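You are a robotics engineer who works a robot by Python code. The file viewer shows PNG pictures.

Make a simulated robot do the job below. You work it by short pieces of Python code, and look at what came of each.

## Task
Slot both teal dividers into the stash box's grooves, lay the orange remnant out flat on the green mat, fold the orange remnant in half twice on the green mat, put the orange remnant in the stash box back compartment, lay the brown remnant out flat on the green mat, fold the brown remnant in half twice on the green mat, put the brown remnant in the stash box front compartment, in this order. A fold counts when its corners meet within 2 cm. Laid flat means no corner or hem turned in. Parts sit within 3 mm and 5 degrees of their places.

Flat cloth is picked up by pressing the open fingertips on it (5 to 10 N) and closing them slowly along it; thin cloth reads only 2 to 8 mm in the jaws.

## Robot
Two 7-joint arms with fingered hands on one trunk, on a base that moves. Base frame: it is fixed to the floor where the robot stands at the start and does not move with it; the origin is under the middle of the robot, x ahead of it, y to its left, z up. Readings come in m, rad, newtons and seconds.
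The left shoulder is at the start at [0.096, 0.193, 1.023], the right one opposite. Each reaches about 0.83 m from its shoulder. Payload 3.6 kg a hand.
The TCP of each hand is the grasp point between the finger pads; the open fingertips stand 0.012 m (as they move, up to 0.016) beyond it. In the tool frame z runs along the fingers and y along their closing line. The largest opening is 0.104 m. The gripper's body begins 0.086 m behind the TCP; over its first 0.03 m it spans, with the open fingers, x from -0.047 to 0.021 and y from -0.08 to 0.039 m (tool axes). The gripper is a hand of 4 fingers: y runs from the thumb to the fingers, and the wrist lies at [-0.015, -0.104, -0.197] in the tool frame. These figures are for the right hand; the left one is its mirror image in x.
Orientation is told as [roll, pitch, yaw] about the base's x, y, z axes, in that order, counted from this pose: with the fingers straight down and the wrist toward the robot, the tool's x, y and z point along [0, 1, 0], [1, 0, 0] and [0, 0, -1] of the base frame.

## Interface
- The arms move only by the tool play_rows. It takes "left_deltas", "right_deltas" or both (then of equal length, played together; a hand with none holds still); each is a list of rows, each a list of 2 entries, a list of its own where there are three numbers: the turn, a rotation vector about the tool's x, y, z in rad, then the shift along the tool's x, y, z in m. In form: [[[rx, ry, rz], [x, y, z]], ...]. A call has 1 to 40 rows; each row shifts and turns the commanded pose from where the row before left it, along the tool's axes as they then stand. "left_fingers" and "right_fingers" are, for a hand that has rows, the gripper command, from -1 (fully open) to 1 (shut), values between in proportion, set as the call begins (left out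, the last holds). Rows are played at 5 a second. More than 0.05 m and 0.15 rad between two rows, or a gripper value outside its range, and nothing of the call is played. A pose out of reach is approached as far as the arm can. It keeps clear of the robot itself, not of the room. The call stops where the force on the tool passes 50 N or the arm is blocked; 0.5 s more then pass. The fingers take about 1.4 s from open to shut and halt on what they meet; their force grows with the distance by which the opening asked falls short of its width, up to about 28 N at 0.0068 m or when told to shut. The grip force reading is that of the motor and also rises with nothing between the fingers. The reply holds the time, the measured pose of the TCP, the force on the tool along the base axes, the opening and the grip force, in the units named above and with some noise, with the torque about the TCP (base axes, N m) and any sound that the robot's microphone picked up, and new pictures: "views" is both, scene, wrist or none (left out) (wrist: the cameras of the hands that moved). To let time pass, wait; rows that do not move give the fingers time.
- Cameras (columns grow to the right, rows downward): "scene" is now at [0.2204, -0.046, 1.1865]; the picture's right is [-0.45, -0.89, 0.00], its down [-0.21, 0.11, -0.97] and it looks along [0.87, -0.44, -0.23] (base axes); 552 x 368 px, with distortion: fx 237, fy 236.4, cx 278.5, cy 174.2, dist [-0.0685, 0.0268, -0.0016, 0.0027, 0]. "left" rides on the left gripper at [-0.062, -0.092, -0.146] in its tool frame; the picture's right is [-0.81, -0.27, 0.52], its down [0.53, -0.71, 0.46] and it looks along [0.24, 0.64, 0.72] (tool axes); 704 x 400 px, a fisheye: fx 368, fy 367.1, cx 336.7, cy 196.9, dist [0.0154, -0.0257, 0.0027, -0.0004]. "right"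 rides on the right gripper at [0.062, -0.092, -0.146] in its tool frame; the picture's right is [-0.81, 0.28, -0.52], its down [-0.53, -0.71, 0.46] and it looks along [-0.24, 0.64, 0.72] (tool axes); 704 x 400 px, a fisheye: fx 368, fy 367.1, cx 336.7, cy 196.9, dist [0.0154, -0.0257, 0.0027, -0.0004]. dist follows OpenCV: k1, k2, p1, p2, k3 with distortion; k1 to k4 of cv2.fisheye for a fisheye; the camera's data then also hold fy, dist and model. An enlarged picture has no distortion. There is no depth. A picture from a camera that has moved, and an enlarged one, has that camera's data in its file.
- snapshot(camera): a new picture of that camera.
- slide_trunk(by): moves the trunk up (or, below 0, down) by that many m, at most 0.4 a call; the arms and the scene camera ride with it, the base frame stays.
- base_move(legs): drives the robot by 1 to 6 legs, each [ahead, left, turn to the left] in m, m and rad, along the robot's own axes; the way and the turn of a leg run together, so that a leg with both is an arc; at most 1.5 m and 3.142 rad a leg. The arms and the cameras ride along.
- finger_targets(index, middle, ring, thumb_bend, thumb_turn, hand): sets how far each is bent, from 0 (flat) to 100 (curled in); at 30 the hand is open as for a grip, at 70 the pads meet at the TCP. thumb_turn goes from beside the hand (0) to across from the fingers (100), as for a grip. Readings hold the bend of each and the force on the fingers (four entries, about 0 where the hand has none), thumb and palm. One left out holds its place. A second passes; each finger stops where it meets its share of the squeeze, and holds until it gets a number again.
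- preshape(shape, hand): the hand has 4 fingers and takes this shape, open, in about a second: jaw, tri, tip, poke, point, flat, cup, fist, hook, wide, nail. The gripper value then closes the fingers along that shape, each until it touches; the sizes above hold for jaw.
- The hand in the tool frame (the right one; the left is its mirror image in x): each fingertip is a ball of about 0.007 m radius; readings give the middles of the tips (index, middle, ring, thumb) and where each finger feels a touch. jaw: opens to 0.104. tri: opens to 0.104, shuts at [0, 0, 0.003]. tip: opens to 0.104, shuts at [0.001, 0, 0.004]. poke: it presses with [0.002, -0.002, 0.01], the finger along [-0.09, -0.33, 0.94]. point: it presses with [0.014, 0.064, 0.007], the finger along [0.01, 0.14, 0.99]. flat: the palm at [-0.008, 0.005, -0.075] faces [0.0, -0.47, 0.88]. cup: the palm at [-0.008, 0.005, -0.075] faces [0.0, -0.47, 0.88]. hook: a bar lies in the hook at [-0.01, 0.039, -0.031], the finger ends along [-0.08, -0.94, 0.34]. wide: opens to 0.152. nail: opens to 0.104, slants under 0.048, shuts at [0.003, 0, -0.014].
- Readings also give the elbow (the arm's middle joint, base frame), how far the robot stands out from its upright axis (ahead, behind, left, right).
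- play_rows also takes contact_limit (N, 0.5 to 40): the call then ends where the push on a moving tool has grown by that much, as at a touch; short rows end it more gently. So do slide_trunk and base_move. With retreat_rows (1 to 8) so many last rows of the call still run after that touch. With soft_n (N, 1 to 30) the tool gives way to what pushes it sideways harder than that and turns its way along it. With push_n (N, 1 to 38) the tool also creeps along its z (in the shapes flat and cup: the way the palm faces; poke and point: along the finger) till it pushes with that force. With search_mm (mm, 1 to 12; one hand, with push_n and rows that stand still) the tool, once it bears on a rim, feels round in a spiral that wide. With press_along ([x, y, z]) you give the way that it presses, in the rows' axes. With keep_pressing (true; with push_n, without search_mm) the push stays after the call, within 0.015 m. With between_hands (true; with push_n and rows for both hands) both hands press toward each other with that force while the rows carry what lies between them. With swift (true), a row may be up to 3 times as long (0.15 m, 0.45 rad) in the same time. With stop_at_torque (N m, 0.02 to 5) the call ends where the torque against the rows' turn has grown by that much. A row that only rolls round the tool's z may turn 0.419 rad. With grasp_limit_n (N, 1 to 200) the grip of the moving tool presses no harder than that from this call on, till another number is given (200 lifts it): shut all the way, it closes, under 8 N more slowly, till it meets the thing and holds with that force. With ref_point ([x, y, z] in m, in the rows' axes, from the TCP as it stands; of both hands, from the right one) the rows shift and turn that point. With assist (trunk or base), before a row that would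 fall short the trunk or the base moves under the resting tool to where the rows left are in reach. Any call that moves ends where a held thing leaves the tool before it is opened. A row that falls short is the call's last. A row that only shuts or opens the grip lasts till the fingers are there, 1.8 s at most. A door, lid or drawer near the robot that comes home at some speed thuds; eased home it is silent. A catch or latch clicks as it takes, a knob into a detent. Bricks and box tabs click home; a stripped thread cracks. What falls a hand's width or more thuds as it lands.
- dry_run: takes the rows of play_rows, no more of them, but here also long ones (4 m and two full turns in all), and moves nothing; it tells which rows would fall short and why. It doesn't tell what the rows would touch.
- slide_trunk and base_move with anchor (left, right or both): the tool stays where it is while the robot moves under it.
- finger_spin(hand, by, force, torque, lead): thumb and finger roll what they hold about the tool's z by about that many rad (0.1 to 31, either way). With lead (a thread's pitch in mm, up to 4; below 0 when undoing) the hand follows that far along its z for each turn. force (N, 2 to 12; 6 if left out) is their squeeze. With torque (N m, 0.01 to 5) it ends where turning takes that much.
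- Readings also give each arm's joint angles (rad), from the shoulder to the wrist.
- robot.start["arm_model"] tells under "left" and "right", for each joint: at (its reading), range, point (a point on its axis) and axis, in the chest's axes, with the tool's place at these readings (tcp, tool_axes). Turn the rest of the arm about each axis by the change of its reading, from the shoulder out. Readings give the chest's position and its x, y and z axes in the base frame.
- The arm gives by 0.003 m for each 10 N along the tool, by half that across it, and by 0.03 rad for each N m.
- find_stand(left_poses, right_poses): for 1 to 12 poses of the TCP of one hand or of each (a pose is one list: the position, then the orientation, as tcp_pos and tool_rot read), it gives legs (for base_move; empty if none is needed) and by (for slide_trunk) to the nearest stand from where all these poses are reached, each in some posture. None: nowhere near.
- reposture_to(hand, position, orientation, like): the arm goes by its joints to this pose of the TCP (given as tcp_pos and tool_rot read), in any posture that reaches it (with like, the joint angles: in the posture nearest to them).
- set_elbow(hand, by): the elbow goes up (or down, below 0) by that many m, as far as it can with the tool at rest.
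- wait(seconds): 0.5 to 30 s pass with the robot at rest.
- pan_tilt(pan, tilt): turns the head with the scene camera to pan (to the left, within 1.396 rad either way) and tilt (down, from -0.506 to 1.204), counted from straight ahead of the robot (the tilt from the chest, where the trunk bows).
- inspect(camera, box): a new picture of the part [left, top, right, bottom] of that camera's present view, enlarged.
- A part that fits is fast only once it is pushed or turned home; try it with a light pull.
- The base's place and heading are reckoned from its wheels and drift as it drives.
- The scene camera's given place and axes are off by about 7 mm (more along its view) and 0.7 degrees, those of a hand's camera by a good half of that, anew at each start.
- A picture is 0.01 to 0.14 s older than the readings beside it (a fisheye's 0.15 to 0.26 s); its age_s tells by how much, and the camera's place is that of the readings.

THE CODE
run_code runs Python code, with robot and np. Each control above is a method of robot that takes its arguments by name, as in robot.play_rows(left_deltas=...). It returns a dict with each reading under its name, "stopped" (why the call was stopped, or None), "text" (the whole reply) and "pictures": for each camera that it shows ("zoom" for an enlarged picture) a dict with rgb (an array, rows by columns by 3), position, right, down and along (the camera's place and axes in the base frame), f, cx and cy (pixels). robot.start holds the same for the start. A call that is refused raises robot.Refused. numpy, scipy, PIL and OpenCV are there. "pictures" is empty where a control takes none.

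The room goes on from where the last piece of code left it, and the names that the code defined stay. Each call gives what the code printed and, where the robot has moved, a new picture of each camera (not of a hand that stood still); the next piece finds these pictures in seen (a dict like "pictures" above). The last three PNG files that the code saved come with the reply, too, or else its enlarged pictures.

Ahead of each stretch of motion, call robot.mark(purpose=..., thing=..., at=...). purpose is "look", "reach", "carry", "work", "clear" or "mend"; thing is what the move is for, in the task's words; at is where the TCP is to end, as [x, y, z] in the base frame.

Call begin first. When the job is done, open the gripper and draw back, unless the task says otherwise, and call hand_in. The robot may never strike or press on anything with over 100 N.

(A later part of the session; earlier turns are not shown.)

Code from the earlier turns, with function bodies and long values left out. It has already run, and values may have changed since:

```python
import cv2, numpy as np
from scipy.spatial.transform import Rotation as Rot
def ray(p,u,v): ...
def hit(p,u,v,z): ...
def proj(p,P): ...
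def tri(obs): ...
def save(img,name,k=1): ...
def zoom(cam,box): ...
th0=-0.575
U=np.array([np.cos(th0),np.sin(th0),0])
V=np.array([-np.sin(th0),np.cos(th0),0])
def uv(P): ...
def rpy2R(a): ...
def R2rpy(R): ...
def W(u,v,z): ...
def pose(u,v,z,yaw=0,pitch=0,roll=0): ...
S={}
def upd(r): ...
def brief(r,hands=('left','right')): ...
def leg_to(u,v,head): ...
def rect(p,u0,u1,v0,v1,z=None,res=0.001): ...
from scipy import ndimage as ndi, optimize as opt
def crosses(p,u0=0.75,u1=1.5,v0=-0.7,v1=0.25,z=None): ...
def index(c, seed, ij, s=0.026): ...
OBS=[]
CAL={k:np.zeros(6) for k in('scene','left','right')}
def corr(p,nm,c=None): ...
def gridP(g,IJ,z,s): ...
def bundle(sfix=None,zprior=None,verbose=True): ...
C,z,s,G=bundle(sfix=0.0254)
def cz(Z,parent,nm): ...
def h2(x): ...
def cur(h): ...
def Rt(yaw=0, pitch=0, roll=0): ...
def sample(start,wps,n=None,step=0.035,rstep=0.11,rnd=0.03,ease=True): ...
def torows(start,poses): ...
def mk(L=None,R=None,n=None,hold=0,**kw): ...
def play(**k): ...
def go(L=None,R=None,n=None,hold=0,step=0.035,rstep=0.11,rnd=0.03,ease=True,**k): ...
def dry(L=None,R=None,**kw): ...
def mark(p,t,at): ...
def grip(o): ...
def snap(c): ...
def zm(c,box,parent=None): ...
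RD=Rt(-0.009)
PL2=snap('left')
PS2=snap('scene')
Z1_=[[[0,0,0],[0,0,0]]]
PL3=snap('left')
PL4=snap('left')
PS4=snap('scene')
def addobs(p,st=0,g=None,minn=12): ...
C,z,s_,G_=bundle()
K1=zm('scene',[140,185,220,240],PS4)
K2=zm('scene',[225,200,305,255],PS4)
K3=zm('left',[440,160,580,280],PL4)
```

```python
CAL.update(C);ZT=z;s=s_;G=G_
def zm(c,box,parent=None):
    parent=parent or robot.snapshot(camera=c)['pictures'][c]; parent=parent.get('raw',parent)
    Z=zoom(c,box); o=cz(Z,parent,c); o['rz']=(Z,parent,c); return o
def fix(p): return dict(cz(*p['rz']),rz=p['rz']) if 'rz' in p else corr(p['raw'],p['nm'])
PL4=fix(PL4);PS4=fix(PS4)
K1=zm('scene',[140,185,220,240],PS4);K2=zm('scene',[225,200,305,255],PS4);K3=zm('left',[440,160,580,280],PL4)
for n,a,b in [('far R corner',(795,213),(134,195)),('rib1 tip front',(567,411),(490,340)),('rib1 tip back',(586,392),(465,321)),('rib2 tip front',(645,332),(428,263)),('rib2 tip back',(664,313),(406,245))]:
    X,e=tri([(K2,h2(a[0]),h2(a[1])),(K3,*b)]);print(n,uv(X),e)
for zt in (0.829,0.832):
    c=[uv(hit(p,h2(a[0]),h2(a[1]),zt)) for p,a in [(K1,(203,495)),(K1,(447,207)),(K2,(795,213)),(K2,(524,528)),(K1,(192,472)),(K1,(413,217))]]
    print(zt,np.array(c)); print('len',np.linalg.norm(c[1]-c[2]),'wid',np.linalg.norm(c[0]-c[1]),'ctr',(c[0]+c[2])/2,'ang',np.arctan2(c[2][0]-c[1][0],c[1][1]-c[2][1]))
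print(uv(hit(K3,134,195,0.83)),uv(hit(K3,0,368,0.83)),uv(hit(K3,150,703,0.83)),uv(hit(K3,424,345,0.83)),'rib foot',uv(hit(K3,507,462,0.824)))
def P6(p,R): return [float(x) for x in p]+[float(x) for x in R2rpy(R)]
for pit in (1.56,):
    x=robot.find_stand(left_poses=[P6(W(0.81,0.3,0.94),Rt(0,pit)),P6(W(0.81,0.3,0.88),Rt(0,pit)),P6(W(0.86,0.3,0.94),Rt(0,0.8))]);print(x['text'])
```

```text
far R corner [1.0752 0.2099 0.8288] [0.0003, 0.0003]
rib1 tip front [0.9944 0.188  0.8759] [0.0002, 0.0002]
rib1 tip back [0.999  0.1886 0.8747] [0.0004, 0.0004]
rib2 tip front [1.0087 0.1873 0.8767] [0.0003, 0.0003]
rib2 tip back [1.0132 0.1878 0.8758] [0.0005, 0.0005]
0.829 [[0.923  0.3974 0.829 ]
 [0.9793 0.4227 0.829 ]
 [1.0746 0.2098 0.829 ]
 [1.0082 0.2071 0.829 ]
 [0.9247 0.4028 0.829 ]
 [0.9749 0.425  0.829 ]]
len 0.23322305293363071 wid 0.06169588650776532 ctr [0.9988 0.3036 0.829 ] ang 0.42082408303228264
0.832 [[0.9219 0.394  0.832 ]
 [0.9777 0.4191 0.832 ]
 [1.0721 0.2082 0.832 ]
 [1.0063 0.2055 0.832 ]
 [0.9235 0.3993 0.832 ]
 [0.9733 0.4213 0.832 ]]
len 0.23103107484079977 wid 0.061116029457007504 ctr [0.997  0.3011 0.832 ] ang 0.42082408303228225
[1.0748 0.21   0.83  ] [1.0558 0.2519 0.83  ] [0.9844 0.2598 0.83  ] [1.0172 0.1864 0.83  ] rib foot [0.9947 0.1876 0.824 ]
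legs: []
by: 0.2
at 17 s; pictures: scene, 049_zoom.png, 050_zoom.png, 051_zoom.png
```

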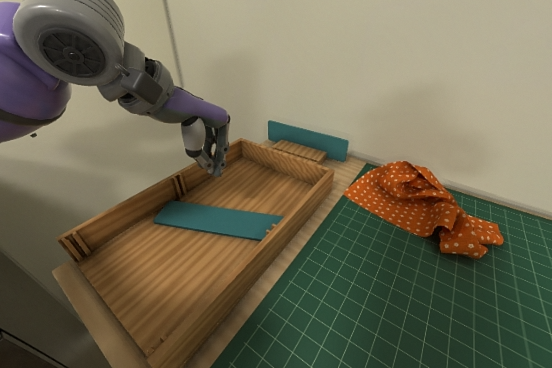

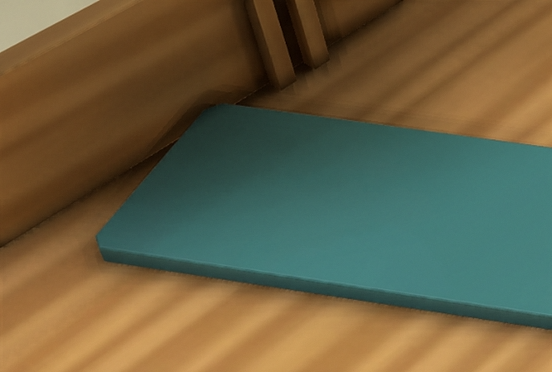

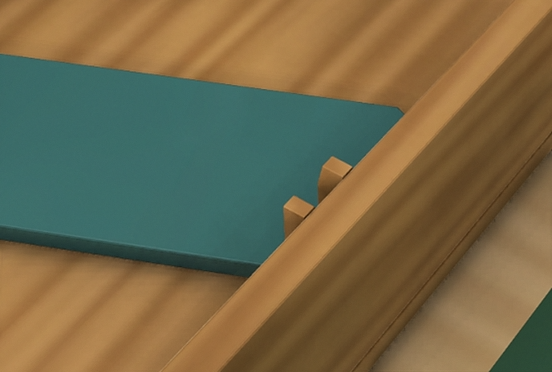

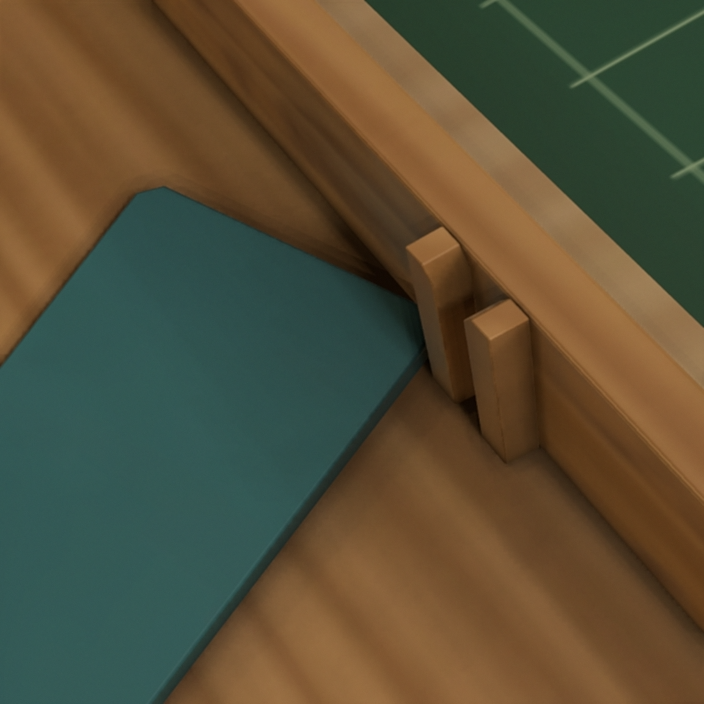

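```python
AM=robot.start['arm_model']
def fk(h,q,chest=None):
    m=AM[h]; R=np.eye(3); t=np.zeros(3); pts=[]
    for i in range(7):
        p=np.array(m['point'][i]); a=np.array(m['axis'][i]); a=a/np.linalg.norm(a)
        pts.append(R@p+t)
        Ri=Rot.from_rotvec(a*(q[i]-m['at'][i])).as_matrix()
        t=R@(p-Ri@p)+t; R=R@Ri
    cp,cR=chest or (np.array(S['chest position']),np.array(S['chest axes']).T)
    return cp+cR@(R@np.array(m['tcp'])+t),cR@R@np.array(m['tool_axes']).T,np.array([cp+cR@x for x in pts])
p,R,pts=fk('left',S['left_joint angles']);print(p,S['left_tcp_pos'],pts[3],S['left_elbow'],np.abs(R-cur('left')[1]).max())
def chest_at(u,v,head=0,dx=0.08,z=1.036,bow=0.641):
    Rz=Rot.from_euler('z',th0+head).as_matrix()
    return W(u,v,0)+Rz@np.array([dx,0,z]),Rz@Rot.from_euler('y',bow).as_matrix()
def ik(h,p,R,q0,chest=None,w=0.003):
    rg=np.array(AM[h]['range']); q0=np.clip(q0,rg[:,0]+1e-3,rg[:,1]-1e-3)
    def f(q):
        a,B,_=fk(h,q,chest); return np.r_[a-p,0.2*Rot.from_matrix(B.T@R).as_rotvec(),w*(q-q0)]
    o=opt.least_squares(f,q0,bounds=(rg[:,0],rg[:,1]),max_nfev=60)
    return o.x,np.linalg.norm(o.fun[:6]),uv(fk(h,o.x,chest)[2][3])
def track(h,poses,q0=None,chest=None,show=True):
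    q=np.array(S[h+'_joint angles'] if q0 is None else q0)
    for p,R in poses:
        q,e,el=ik(h,p,R,q,chest)
        if show: print(uv(p).round(3),'err %.4f'%e,'elbow',el.round(3),q.round(2))
    return q
for bu,bv in ((0.596,-0.018),(0.42,-0.08),(0.33,-0.05)):
    print('base',bu,bv); ch=chest_at(bu,bv)
    track('left',[(W(1.0,0.3,0.93),Rt(0.42)),(W(0.998,0.303,0.835),Rt(0.42)),(W(0.998,0.303,0.93),Rt(0.42)),(W(0.95,0.3,0.95),Rt(0.2,0.4)),(W(0.9,0.3,0.96),Rt(0,0.8)),(W(0.85,0.3,0.96),Rt(0,1.2)),(W(0.81,0.3,0.95),Rt(0,1.57)),(W(0.81,0.3,0.88),Rt(0,1.57))],chest=ch)
```

```text
[ 1.0054 -0.2953  0.9422] [1.0069, -0.2947, 0.9427] [0.8378 0.0322 1.0414] [0.8395, 0.0316, 1.0395] 0.0007368307545025932
base 0.596 -0.018
[1.   0.3  0.93] err 0.0001 elbow [0.727 0.486 1.036] [ 2.05  1.54 -0.94  2.48  1.31 -1.71  1.28]
[0.998 0.303 0.835] err 0.0100 elbow [0.707 0.488 1.031] [ 1.85  1.62 -1.16  2.51  1.03 -1.44  1.35]
[0.998 0.303 0.93 ] err 0.0000 elbow [0.721 0.486 1.037] [ 2.06  1.56 -0.95  2.48  1.31 -1.69  1.27]
[0.95 0.3  0.95] err 0.0605 elbow [0.588 0.47  1.027] [ 2.31  1.99 -1.11  2.51  1.51 -1.19  0.73]
[0.9  0.3  0.96] err 0.0723 elbow [0.512 0.369 0.856] [ 2.97  2.57 -1.54  2.51  1.92 -1.03 -0.19]
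[0.85 0.3  0.96] err 0.1265 elbow [0.509 0.369 0.859] [ 2.97  2.57 -1.39  2.51  2.08 -1.01 -0.27]
[0.81 0.3  0.95] err 0.1929 elbow [0.508 0.368 0.86 ] [ 2.97  2.57 -1.35  2.51  2.22 -0.92 -0.42]
[0.81 0.3  0.88] err 0.1903 elbow [0.484 0.365 0.887] [ 2.73  2.57 -2.14  2.09  2.86 -1.05 -1.89]
base 0.42 -0.08
[1.   0.3  0.93] err 0.0001 elbow [0.658 0.392 1.021] [ 2.1   1.19 -1.09  1.76  1.07 -1.56  0.9 ]
[0.998 0.303 0.835] err 0.0000 elbow [0.638 0.4   0.998] [ 1.91  1.25 -1.18  1.83  0.97 -1.33  1.01]
[0.998 0.303 0.93 ] err 0.0000 elbow [0.655 0.394 1.022] [ 2.1   1.2  -1.1   1.77  1.08 -1.55  0.89]
[0.95 0.3  0.95] err 0.0001 elbow [0.534 0.425 1.033] [ 2.05  1.6  -1.17  2.23  0.91 -1.08  0.98]
[0.9  0.3  0.96] err 0.0002 elbow [0.412 0.408 1.007] [ 2.35  2.01 -1.67  2.43  0.38 -0.46  1.18]
[0.85 0.3  0.96] err 0.0001 elbow [0.351 0.316 0.853] [ 2.94  2.51 -2.24  2.49  0.07 -0.11  0.97]
[0.81 0.3  0.95] err 0.0003 elbow [0.358 0.377 0.968] [ 2.42  2.19 -2.44  2.35 -1.88 -1.07  2.79]
[0.81 0.3  0.88] err 0.0002 elbow [0.469 0.422 1.004] [ 2.12  1.77 -2.57  2.16 -1.78 -1.63  2.66]
base 0.33 -0.05
[1.   0.3  0.93] err 0.0001 elbow [0.643 0.368 1.031] [ 2.2   0.89 -1.2   1.38  1.   -1.49  0.82]
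[0.998 0.303 0.835] err 0.0000 elbow [0.629 0.379 0.994] [ 2.02  0.94 -1.25  1.45  0.93 -1.31  0.92]
[0.998 0.303 0.93 ] err 0.0000 elbow [0.641 0.371 1.031] [ 2.19  0.9  -1.2   1.39  1.   -1.49  0.82]
[0.95 0.3  0.95] err 0.0001 elbow [0.543 0.433 1.019] [ 2.07  1.28 -1.18  1.96  0.81 -1.15  0.96]
[0.9  0.3  0.96] err 0.0002 elbow [0.433 0.456 1.028] [ 2.01  1.64 -1.38  2.25  0.19 -0.62  1.43]
[0.85 0.3  0.96] err 0.0002 elbow [0.393 0.454 1.029] [ 1.94  1.77 -1.7   2.37 -0.96 -0.86  2.29]
[0.81 0.3  0.95] err 0.0001 elbow [0.424 0.456 1.015] [ 1.79  1.65 -1.9   2.26 -1.49 -1.41  2.52]
[0.81 0.3  0.88] err 0.0000 elbow [0.467 0.451 0.986] [ 1.68  1.48 -1.98  2.08 -1.55 -1.61  2.55]
at 17 s; pictures: none, as the robot has not moved
```

```python
U0,V0,TH00=U.copy(),V.copy(),th0; O=np.zeros(3); GREF=G[0].copy(); ST=0
def W(u,v,z): return O+u*U+v*V+np.array([0,0,z])
def uv(P): P=np.array(P,float)-O; return np.array([P@U,P@V,P[2]])
def gridP(g,IJ,z,s):
    a=g[2]; e1=np.array([np.cos(a),np.sin(a)]); e2=np.array([-np.sin(a),np.cos(a)])
    c=g[:2]-IJ[:,:1]*s*e1-IJ[:,1:]*s*e2
    return c[:,:1]*U0+c[:,1:]*V0+np.array([0,0,z])
def setframe(g):
    global U,V,O,th0
    th0=TH00+g[2]-GREF[2]; U=np.array([np.cos(th0),np.sin(th0),0]);V=np.array([-np.sin(th0),np.cos(th0),0])
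    O=g[0]*U0+g[1]*V0-GREF[0]*U-GREF[1]*V
def rect(p,u0,u1,v0,v1,z=None,res=0.001):
    z=ZT if z is None else z
    us=np.arange(u1,u0,-res); vs=np.arange(v1,v0,-res)
    UU,VV=np.meshgrid(us,vs,indexing='ij')
    P=O+UU.reshape(-1,1)*U+VV.reshape(-1,1)*V+np.array([0,0,z])
    q=proj(p,P); ok=((P-p['position'])@p['along'])/np.linalg.norm(P-p['position'],axis=1)>(0.15 if p.get('model')=='fisheye' else 0.45)
    q[~ok]=-10
    q=q.reshape(len(us),len(vs),2).astype(np.float32)
    return cv2.remap(np.ascontiguousarray(p['rgb']),q[...,0],q[...,1],cv2.INTER_CUBIC)
_cr=crosses
def crosses2(p):
    c,_=_cr(p); return c,proj(p,O+c[:,:1]*U+c[:,1:]*V+np.array([0,0,ZT]))
def match(p,shift=(0,0)):
    c,px=crosses2(p); g=GREF
    a=g[2]; e1=np.array([np.cos(a),np.sin(a)]); e2=np.array([-np.sin(a),np.cos(a)])
    f=np.stack([(g[:2]+shift-c)@e1,(g[:2]+shift-c)@e2],1)/s
    ph=np.angle(np.exp(2j*np.pi*f).sum(0))/2/np.pi
    IJ=np.round(f-ph); d=f-ph-IJ
    ok=(np.abs(d).max(1)<0.25)&(IJ.min(1)>=0)
    H,m=cv2.findHomography(c[ok],IJ[ok],cv2.RANSAC,0.04); k=np.nonzero(ok)[0][m.ravel()>0]
    print(p['nm'],len(c),len(k),'seen minus expected mm',-(f-IJ)[k].mean(0)*s*1000+np.array(shift)*1000,IJ[k].min(0),IJ[k].max(0))
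    return px[k],IJ[k]
GS=[G[0].copy()]
def register(pics,shift=(0,0),new=True):
    global ST
    M=[(p,)+match(p,shift) for p in pics]
    o=opt.least_squares(lambda g:np.concatenate([(proj(p,gridP(g,IJ,ZT,s))-px).ravel() for p,px,IJ in M]),GS[-1],x_scale=0.001)
    print('g',o.x,'rms',np.sqrt((o.fun**2).mean()))
    if new: GS.append(o.x); ST+=1
    else: GS[-1]=o.x
    for p,px,IJ in M: OBS.append((p['nm'],p['raw'],px,IJ,ST))
    setframe(o.x)
def baseuv():
    x,y,h=S['robot x, y, heading']; return np.r_[uv([x,y,0])[:2],h-th0]
mark('mend','teal divider',W(0.998,0.303,0.835))
lg=leg_to(0.37,-0.13,th0-0.005);print(lg)
r=upd(robot.base_move(legs=[lg],anchor='left'));brief(r);print(baseuv())
PS5=snap('scene');PL5=snap('left');PR5=snap('right')
save(np.vstack([rect(PS5,0.75,1.45,-0.6,0.5),rect(PL5,0.75,1.45,-0.6,0.5)]),'a.png')
```

```text
[-0.22605909475451083, -0.11115116313764199, -0.013000000000000012]
t 22.2 stopped None base [0.2333, -0.3113, -0.587] chest [0.2967, -0.3564, 1.0335]
left uv [1.0046 0.2946 0.9413] rot [0.003, -0.002, -0.581] F [0.1, 0.0, 0.2] M [-0.04, -0.01, -0.01] open 0.0 gf 28.1 ff [0.1, 0.1, 0.0, 0.1, 0.1, 0.0] elb [0.6357 0.3169 1.0184] q [2.112, 1.077, -0.993, 1.258, 1.281, -1.374, 0.112]
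right uv [ 0.7583 -0.4173  1.0813] rot [0.001, 0.001, -0.585] F [0.7, -0.2, 0.2] M [0.01, -0.01, -0.02] open 0.1037 gf 0.0 ff [0.0, 0.0, 0.1, 0.0, 0.0, 0.0] elb [ 0.4244 -0.5869  1.1915] q [0.958, 2.119, 0.374, 2.149, 2.009, -1.292, 0.707]
[ 0.3651 -0.1344 -0.012 ]
at 22 s; pictures: scene, right, left, a.png
```

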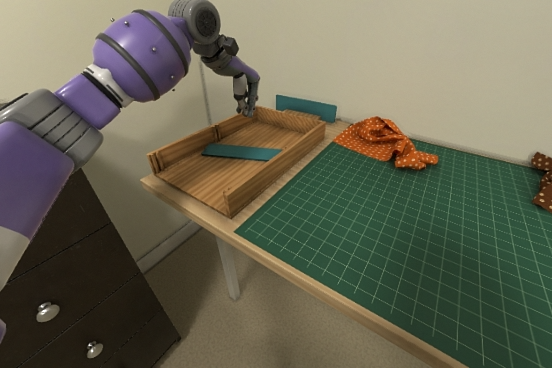

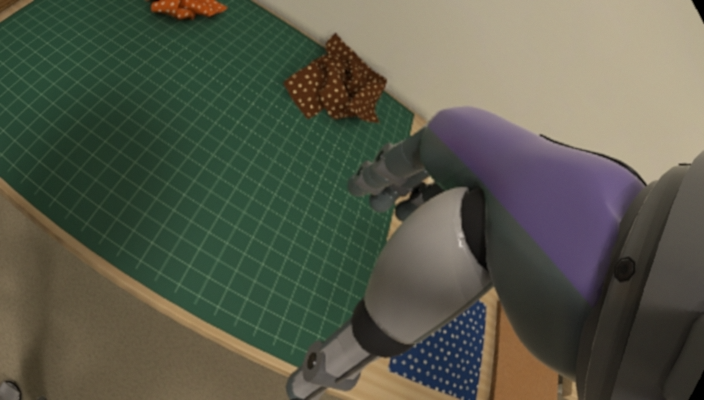

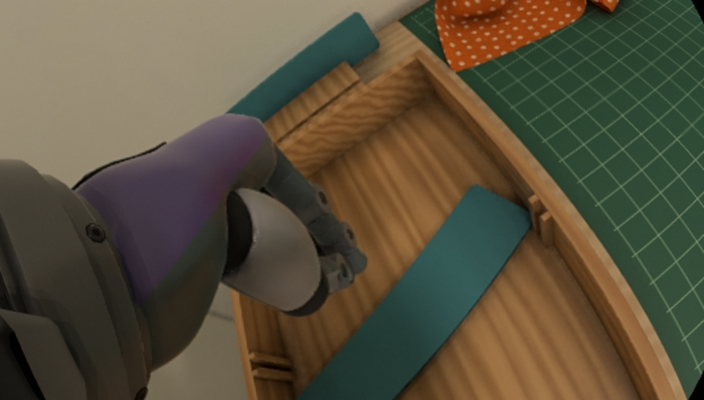

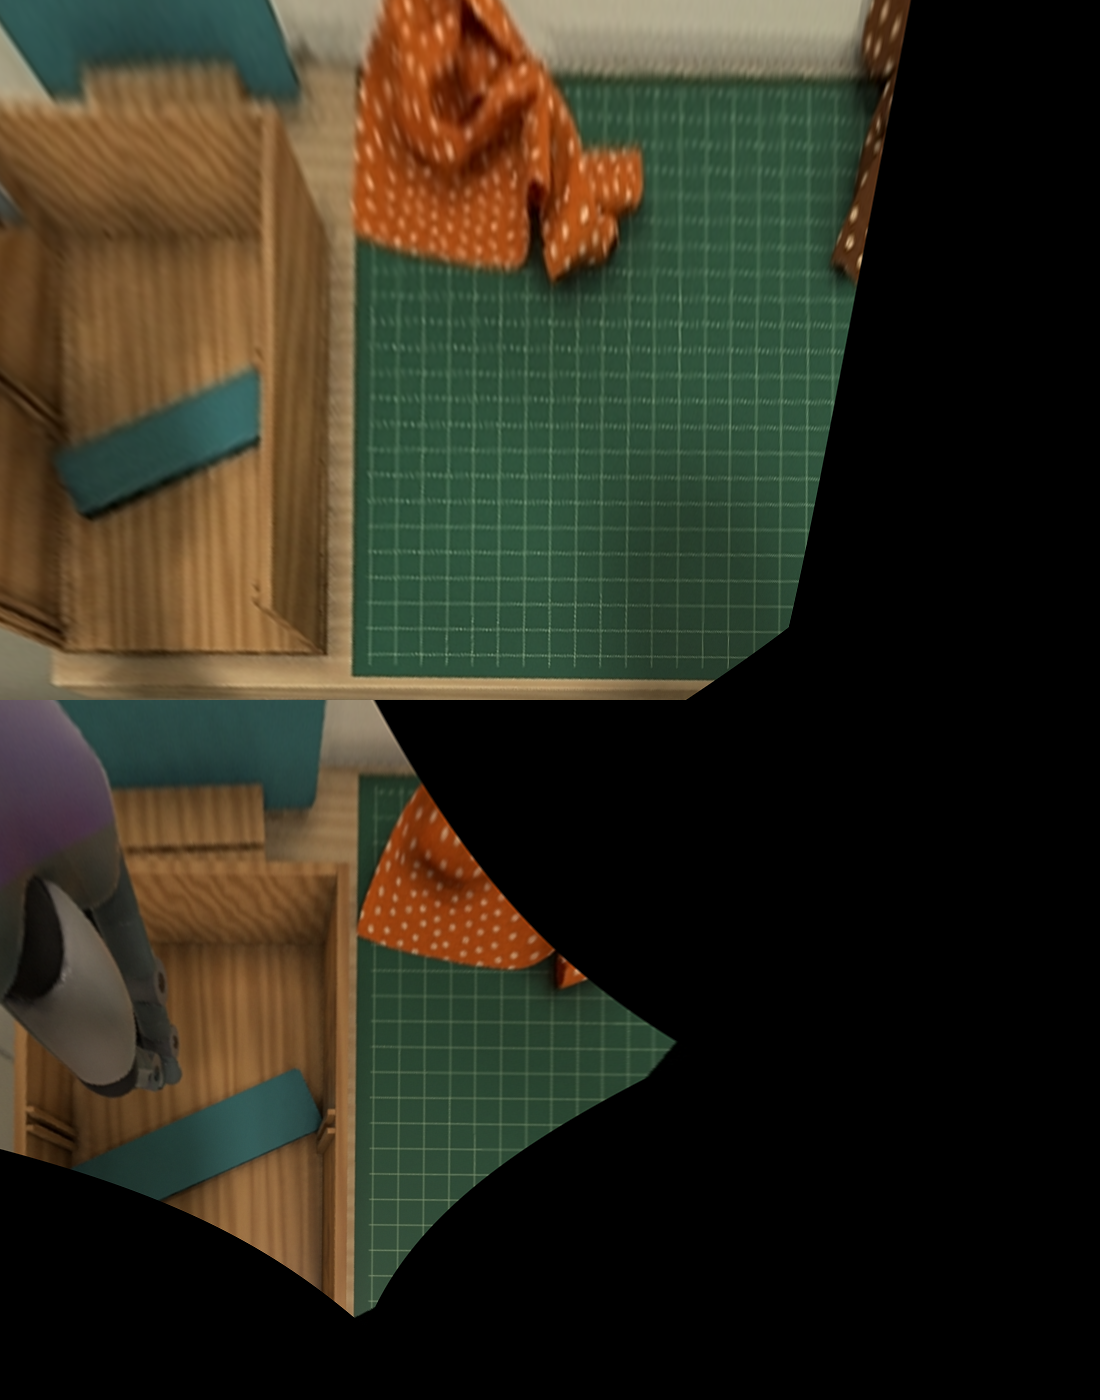

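```python
register([PS5,PL5,PR5])
C,z,s_,G_=bundle()
CAL.update(C);ZT=z;s=s_;GS=list(G_);GREF=G_[0].copy();setframe(GS[-1]);print(O,th0,baseuv())
RP=Rt(0.42,0.015)
dry(L=[(W(0.998,0.303,0.90),RP),(W(0.998,0.303,0.835),RP),(W(0.998,0.303,0.93),RP),(W(0.9,0.3,0.98),Rt(0,0.8)),(W(0.81,0.3,0.96),Rt(0,1.571)),(W(0.81,0.3,0.88),Rt(0,1.571))],step=0.045,rstep=0.14)
track('left',[(W(0.998,0.303,0.835),Rt(0.42)),(W(0.998,0.303,0.93),Rt(0.42)),(W(0.95,0.3,0.95),Rt(0.2,0.4)),(W(0.9,0.3,0.96),Rt(0,0.8)),(W(0.85,0.3,0.96),Rt(0,1.2)),(W(0.81,0.3,0.95),Rt(0,1.57)),(W(0.81,0.3,0.88),Rt(0,1.57))])
```

```text
scene 695 251 seen minus expected mm [-0.3465 -1.5519] [-0.  0.] [22. 18.]
left 178 80 seen minus expected mm [-0.1606 -2.1358] [0. 0.] [19. 11.]
right 969 375 seen minus expected mm [ 0.1935 -2.6872] [-0.  0.] [22. 28.]
g [ 1.3599  0.1246 -0.0095] rms 0.32982057474398396
scene 0 126 rms px 0.135 [-0.0001  0.0001 -0.0001  0.     -0.0002 -0.0001]
left 0 168 rms px 0.159 [ 0.0001 -0.0001  0.0008 -0.0008  0.0005  0.0009]
right 0 266 rms px 0.171 [-0.0003 -0.0002  0.0003 -0.0004  0.0006  0.0002]
left 0 78 rms px 0.147 [ 0.0004  0.0007  0.0002 -0.0015 -0.0008  0.0001]
scene 0 126 rms px 0.142 [-0.0001  0.0001 -0.0001  0.0001 -0.0002 -0.0001]
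scene 0 125 rms px 0.133 [-0.0002  0.0001 -0.0001  0.0001 -0.0003 -0.0001]
left 0 7 rms px 0.094 [ 0.     -0.0011 -0.0004  0.0015  0.0005 -0.001 ]
scene 1 251 rms px 0.159 [ 0.0005 -0.0002  0.0003 -0.0004  0.0008  0.0002]
left 1 80 rms px 0.145 [-0.0007  0.0002 -0.0007  0.0009 -0.     -0.0003]
right 1 375 rms px 0.188 [ 0.0002  0.0002 -0.0002  0.0003 -0.0003  0.0002]
cost 157.69902122660287 z 0.8161318872662303 0.002610489621480579 s 0.02557521472315316 5.540771176149048e-05 G [[ 1.3605  0.126  -0.012 ]
 [ 1.3607  0.1233 -0.0113]] [0.0027 0.002  0.0019]
scene [-0.0003 -0.0004  0.0072 -0.0082  0.0038 -0.0014]
left [-0.0012 -0.0027 -0.0057  0.0011  0.0019 -0.0039]
right [-0.0021  0.0021  0.0029 -0.0008  0.0029  0.0049]
[-0.0018 -0.0031  0.    ] -0.5743711814596812 [ 0.3648 -0.1311 -0.0126]
every row is in reach
left fingertips at the last pose, as now bent (base frame): [[0.841, -0.197, 0.883], [0.849, -0.182, 0.882], [0.854, -0.166, 0.879], [0.841, -0.189, 0.88]]
[0.998 0.303 0.835] err 0.0001 elbow [0.616 0.328 0.984] [ 1.88  1.13 -1.07  1.46  0.98 -1.26  0.74]
[0.998 0.303 0.93 ] err 0.0000 elbow [0.633 0.319 1.015] [ 2.08  1.08 -1.02  1.39  1.02 -1.47  0.63]
[0.95 0.3  0.95] err 0.0001 elbow [0.51  0.367 1.024] [ 1.97  1.51 -1.09  1.92  0.98 -0.96  0.76]
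[0.9  0.3  0.96] err 0.0002 elbow [0.401 0.366 1.016] [ 2.28  1.87 -1.62  2.13  0.5  -0.31  1.08]
[0.85 0.3  0.96] err 0.0018 elbow [0.343 0.313 0.883] [ 2.97  2.27 -2.26  2.23 -0.84 -0.1   1.98]
[0.81 0.3  0.95] err 0.0002 elbow [0.337 0.332 0.933] [ 2.68  2.14 -2.45  2.11 -1.88 -0.92  2.95]
[0.81 0.3  0.88] err 0.0002 elbow [0.43  0.369 0.994] [ 2.31  1.74 -2.57  1.94 -1.69 -1.5   2.86]
at 22 s; pictures: scene
```

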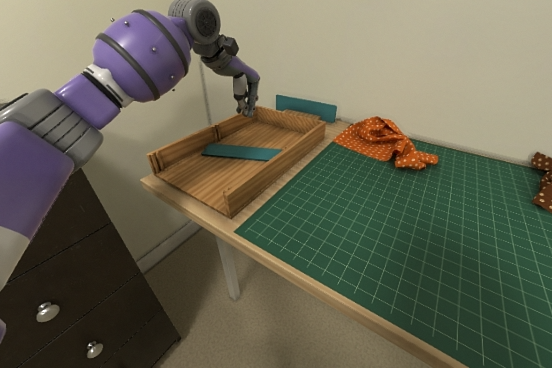

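```python
mark('mend','teal divider',W(0.998,0.303,0.835))
r=upd(robot.preshape(shape='tri',hand='left'))
RP=Rt(0.42,0.015)
r=go(L=[(W(0.998,0.303,0.875),RP),(W(0.998,0.303,0.85),RP)],left_fingers=grip(0.08),step=0.025,rstep=0.09)
print(S['left_fingertips'])
PL6=snap('left');PS6=snap('scene')
save(rect(PL6,0.88,1.12,0.15,0.45,z=0.829,res=0.0003),'a.png')
Z=zm('scene',[190,100,300,175],PS6);save(Z['rgb'],'b.png',2)
```

```text
t 25.2 stopped None base [0.2332, -0.3113, -0.587] chest [0.2965, -0.3562, 1.0335]
left uv [0.9968 0.3041 0.8507] rot [-0.005, -0.01, -0.161] F [0.0, -0.1, -0.9] M [-0.01, 0.0, 0.02] open 0.0809 gf 0.1 ff [0.1, 0.0, 0.1, 0.0, 0.0, 0.0] elb [0.6206 0.3316 0.9905] q [1.902, 1.138, -1.052, 1.471, 0.993, -1.285, 0.724]
>> ["left joints allow a turn about the tool's z of: [1.396, -1.745]"]
[[-0.0089, 0.0478, 0.0043], [0.0092, 0.0466, 0.005], [0.0253, -0.0064, -0.0566], [0.0008, -0.0472, 0.0028]]
at 25 s; pictures: scene, left, a.png, b.png
```

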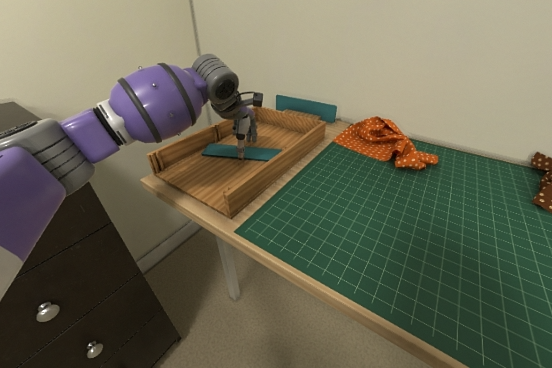

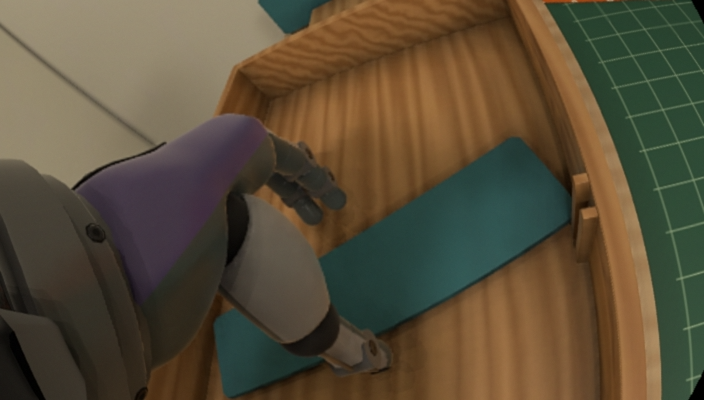

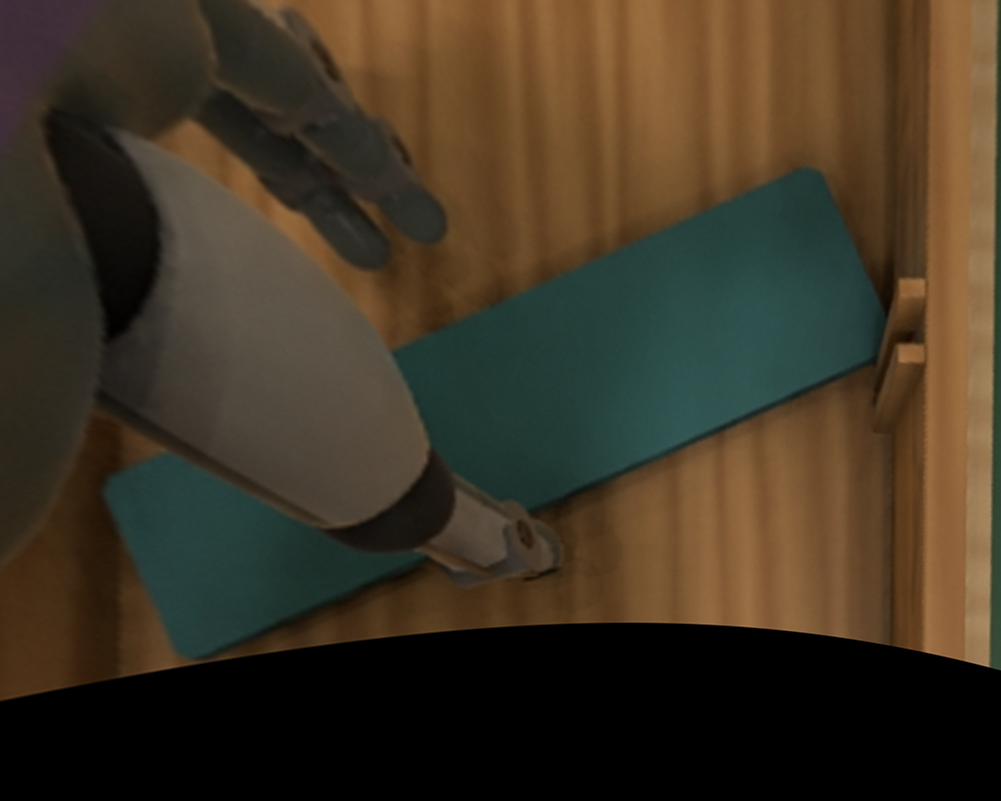

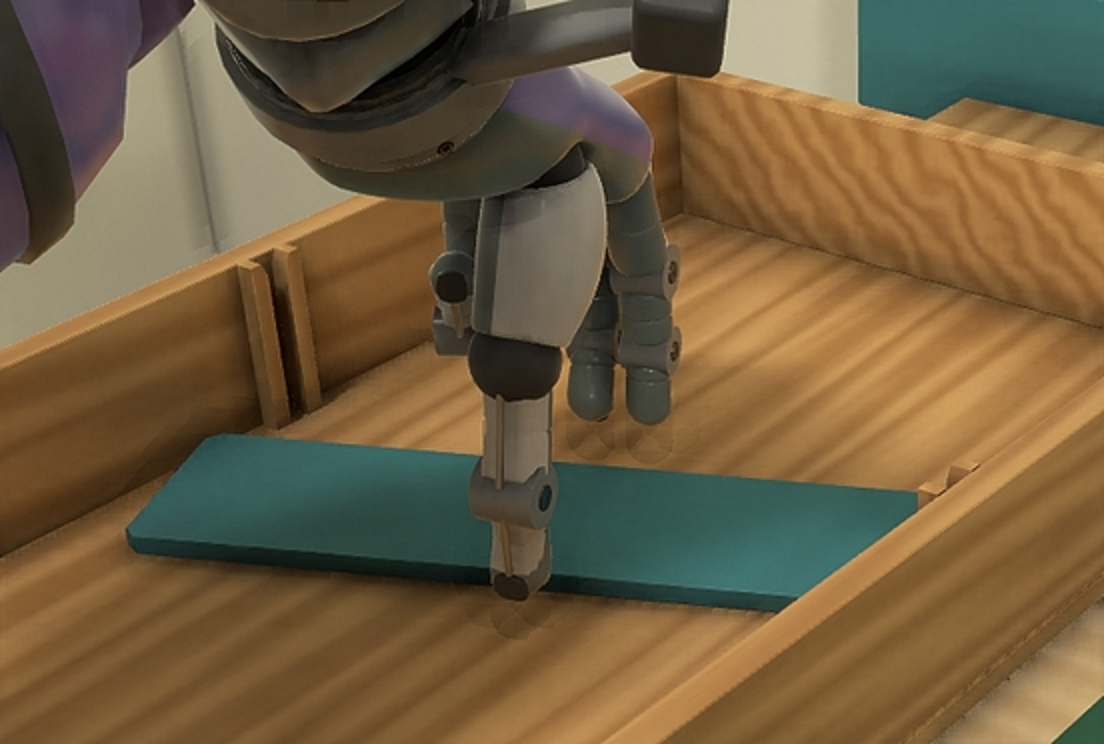

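```python
RP=Rt(0.42,0.02)
r=go(L=[(W(0.997,0.301,0.84),RP),(W(0.997,0.301,0.828),RP)],n=6,ease=False,rnd=0.001,contact_limit=4)
print(S['left_fingertips'])
r=play(left_deltas=Z1_*10,left_fingers=grip(0.04),grasp_limit_n=8,push_n=4)
print(S['left_fingertips'])
PL7=snap('left');PS7=snap('scene')
Z=zm('scene',[205,125,275,172],PS7);save(Z['rgb'],'b.png',2)
Z=zm('left',[270,190,430,350],PL7);save(Z['rgb'],'a.png')
```

```text
t 26.7 stopped stopped in row 5 (left hand): the force on the tool changed by as much as was asked; the commanded pose now lies on the row's line, as far along as the tool got base [0.2332, -0.3113, -0.587] chest [0.2976, -0.3559, 1.0341]
left uv [0.9982 0.3015 0.8403] rot [0.008, -0.024, -0.152] F [0.1, -0.6, -0.5] M [0.02, 0.02, 0.04] open 0.0809 gf 0.1 ff [0.0, 0.0, 0.0, 0.0, 0.4, 0.0] elb [0.6136 0.3285 0.9847] q [1.874, 1.14, -1.058, 1.499, 0.955, -1.271, 0.766]
left_touch [None, None, None, [-0.0027, -0.0528, 0.0109]]
>> ["left joints allow a turn about the tool's z of: [1.396, -1.745]", "stopped in row 5 (left hand): the force on the tool changed by as much as was asked; the commanded pose now lies on the row's line, as far along as the tool got"]
[[-0.0089, 0.0478, 0.0043], [0.0092, 0.0466, 0.005], [0.0253, -0.0064, -0.0566], [0.0008, -0.0472, 0.0028]]
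t 29.7 stopped None base [0.2332, -0.3113, -0.587] chest [0.2975, -0.3558, 1.0342]
left uv [0.9967 0.3013 0.8413] rot [0.008, -0.031, -0.152] F [-0.6, 0.3, 4.7] M [0.02, -0.01, -0.03] open 0.0564 gf 5.3 ff [2.1, 2.2, 0.1, 0.0, 4.3, 0.1] elb [0.6145 0.3311 0.9844] q [1.874, 1.141, -1.056, 1.501, 0.951, -1.269, 0.766]
left_touch [[-0.0084, 0.0292, 0.0075], [0.0097, 0.0288, 0.0092], None, [-0.0003, -0.0331, 0.0059]]
>> ["left joints allow a turn about the tool's z of: [1.396, -1.745]"]
[[-0.0097, 0.033, 0.0038], [0.0093, 0.0338, 0.0041], [0.0239, -0.0054, -0.061], [-0.0004, -0.0378, 0.0027]]
at 30 s; pictures: scene, left, b.png, a.png
```

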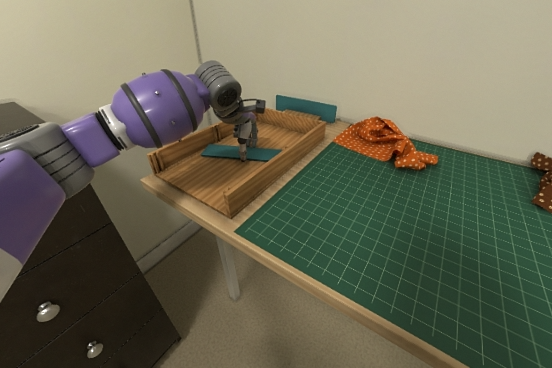

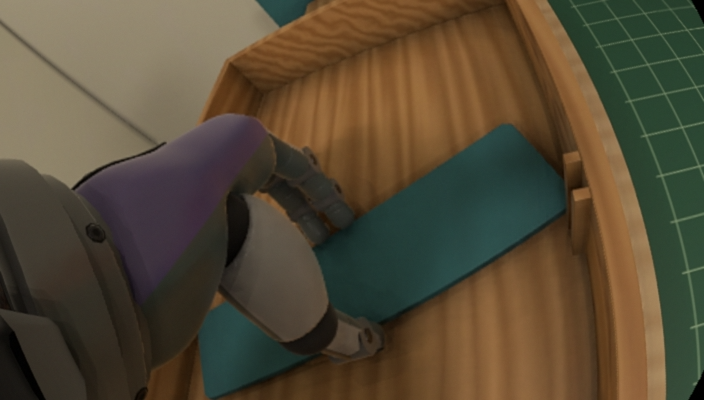

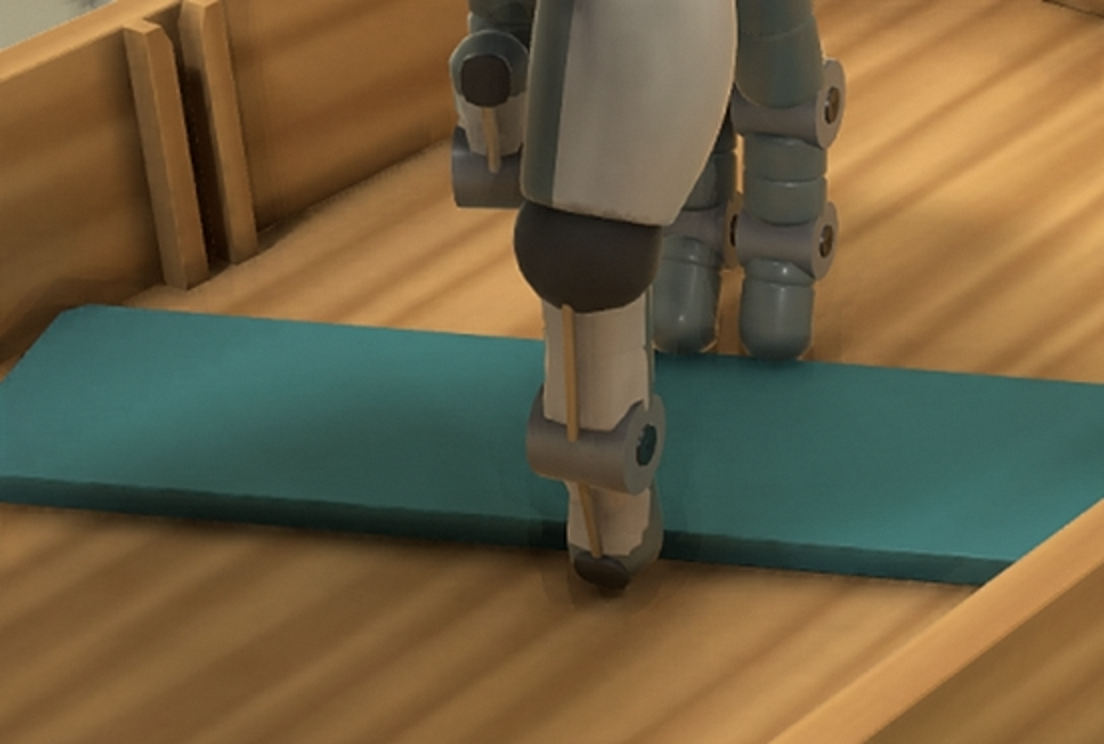

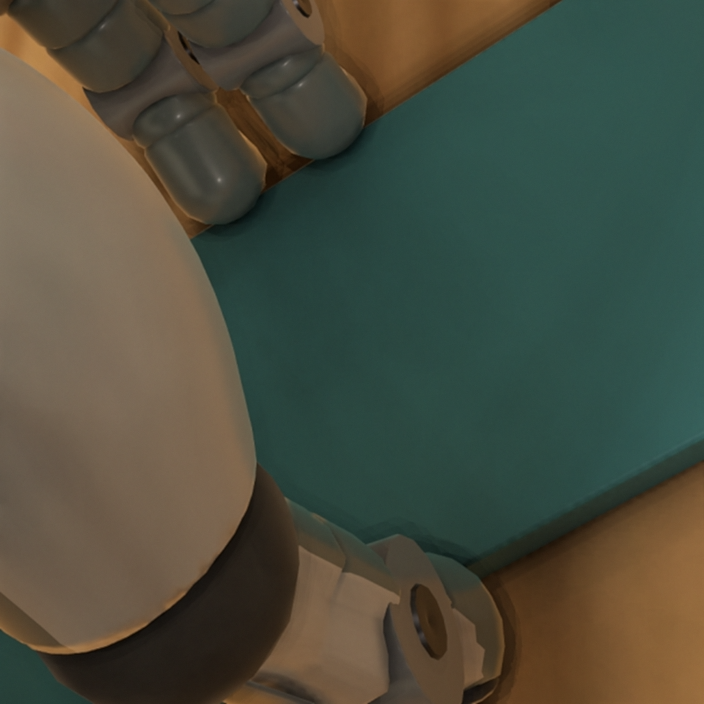

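```python
def tips(h):
    p,R=cur(h); print('tips uv',[uv(p+R@np.array(t)).round(4).tolist() for t in S[h+'_fingertips']])
    if S.get(h+'_touch'): print('touch',[None if t is None else uv(p+R@np.array(t)).round(4).tolist() for t in S[h+'_touch']])
def upd(r):
    for h in('left','right'): S.pop(h+'_touch',None)
    for k,v in r.items():
        if k not in('pictures','text'): S[k]=v
    return r
tips('left')
RP=Rt(0.42,0.0)
r=go(L=[(W(0.997,0.301,0.8425),RP)],n=3,hold=1,left_fingers=grip(0.068))
r=play(left_deltas=Z1_*6,push_n=8)
print(S['left_fingertips']);tips('left')
```

```text
tips uv [[1.0309, 0.306, 0.8384], [1.0238, 0.3237, 0.8383], [0.9805, 0.3196, 0.9023], [0.9625, 0.2855, 0.8374]]
touch [[1.027, 0.3057, 0.8346], [1.0192, 0.3221, 0.8331], None, [0.9668, 0.2875, 0.8344]]
t 31.0 stopped None base [0.2332, -0.3113, -0.587] chest [0.2978, -0.3559, 1.0341]
left uv [0.9986 0.3015 0.8399] rot [-0.008, 0.005, -0.152] F [-0.5, -1.7, 0.3] M [-0.02, 0.02, 0.03] open 0.068 gf 0.1 ff [0.1, 0.3, 0.0, 0.1, 0.1, 0.0] elb [0.6165 0.3277 0.985 ] q [1.883, 1.126, -1.049, 1.457, 0.988, -1.283, 0.735]
left_touch [None, [0.0135, 0.0403, 0.0121], None, None]
>> ["left joints allow a turn about the tool's z of: [1.396, -1.571]"]
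t 32.5 stopped None base [0.2332, -0.3113, -0.587] chest [0.2972, -0.3559, 1.0342]
left uv [0.9991 0.3004 0.8394] rot [-0.007, -0.008, -0.154] F [1.7, 0.1, 7.4] M [0.03, -0.16, -0.02] open 0.0674 gf 0.1 ff [0.0, 5.7, 0.0, 0.0, 2.0, 0.0] elb [0.6171 0.3287 0.9842] q [1.876, 1.127, -1.047, 1.466, 0.976, -1.269, 0.742]
left_touch [None, [0.0118, 0.0395, 0.0125], None, [-0.003, -0.0464, 0.0108]]
>> ["left joints allow a turn about the tool's z of: [1.396, -1.571]"]
[[-0.0094, 0.0391, 0.0038], [0.0088, 0.0394, 0.0036], [0.0239, -0.0054, -0.061], [0.0001, -0.0418, 0.0028]]
tips uv [[1.0386, 0.3077, 0.836], [1.0315, 0.3245, 0.8361], [0.9838, 0.3202, 0.9002], [0.9609, 0.2834, 0.8363]]
touch [None, [1.0304, 0.3272, 0.8271], None, [0.958, 0.2787, 0.8283]]
at 33 s; pictures: scene, left
```

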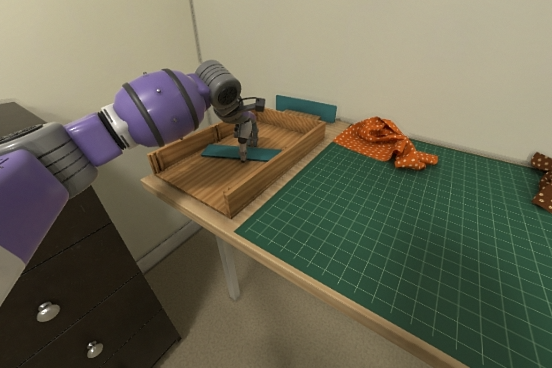

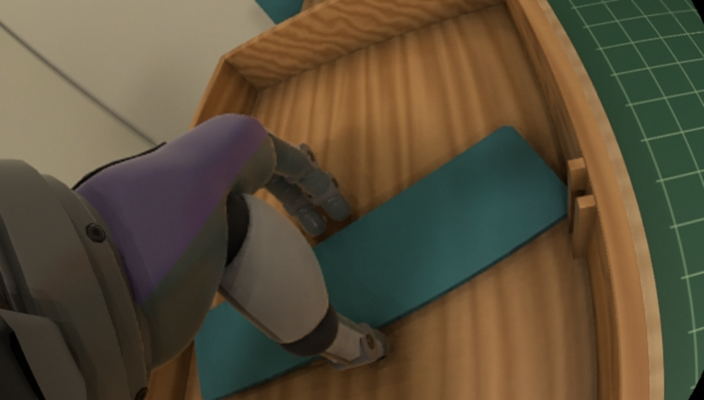

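```python
r=play(left_deltas=Z1_*10,left_fingers=grip(0.03),grasp_limit_n=9,push_n=8)
print(S['left_fingertips']);tips('left')
PL7=snap('left');PS7=snap('scene')
Z=zm('scene',[205,125,275,172],PS7);save(Z['rgb'],'b.png',2)
Z=zm('left',[270,190,430,350],PL7);save(Z['rgb'],'a.png')
```

```text
t 34.7 stopped None base [0.2332, -0.3113, -0.587] chest [0.2972, -0.3558, 1.0342]
left uv [0.998  0.3013 0.8394] rot [-0.011, -0.006, -0.15] F [1.7, 0.8, 8.6] M [-0.05, -0.11, -0.02] open 0.0574 gf 4.6 ff [5.0, 4.2, 0.0, 0.0, 5.8, 0.1] elb [0.6171 0.3287 0.9842] q [1.874, 1.129, -1.045, 1.466, 0.981, -1.271, 0.742]
left_touch [[-0.0118, 0.0321, 0.0105], [0.0106, 0.0303, 0.0088], None, [-0.0005, -0.0373, 0.0072]]
>> ["left joints allow a turn about the tool's z of: [1.396, -1.571]"]
[[-0.0085, 0.034, 0.0037], [0.0088, 0.0333, 0.0046], [0.0262, -0.0063, -0.0616], [-0.0007, -0.0385, 0.003]]
tips uv [[1.0325, 0.3075, 0.836], [1.0248, 0.323, 0.8349], [0.9809, 0.323, 0.9007], [0.9633, 0.2847, 0.8362]]
touch [[1.0322, 0.3036, 0.8292], [1.0214, 0.3233, 0.8307], None, [0.9643, 0.2854, 0.832]]
at 35 s; pictures: scene, left, b.png, a.png
```

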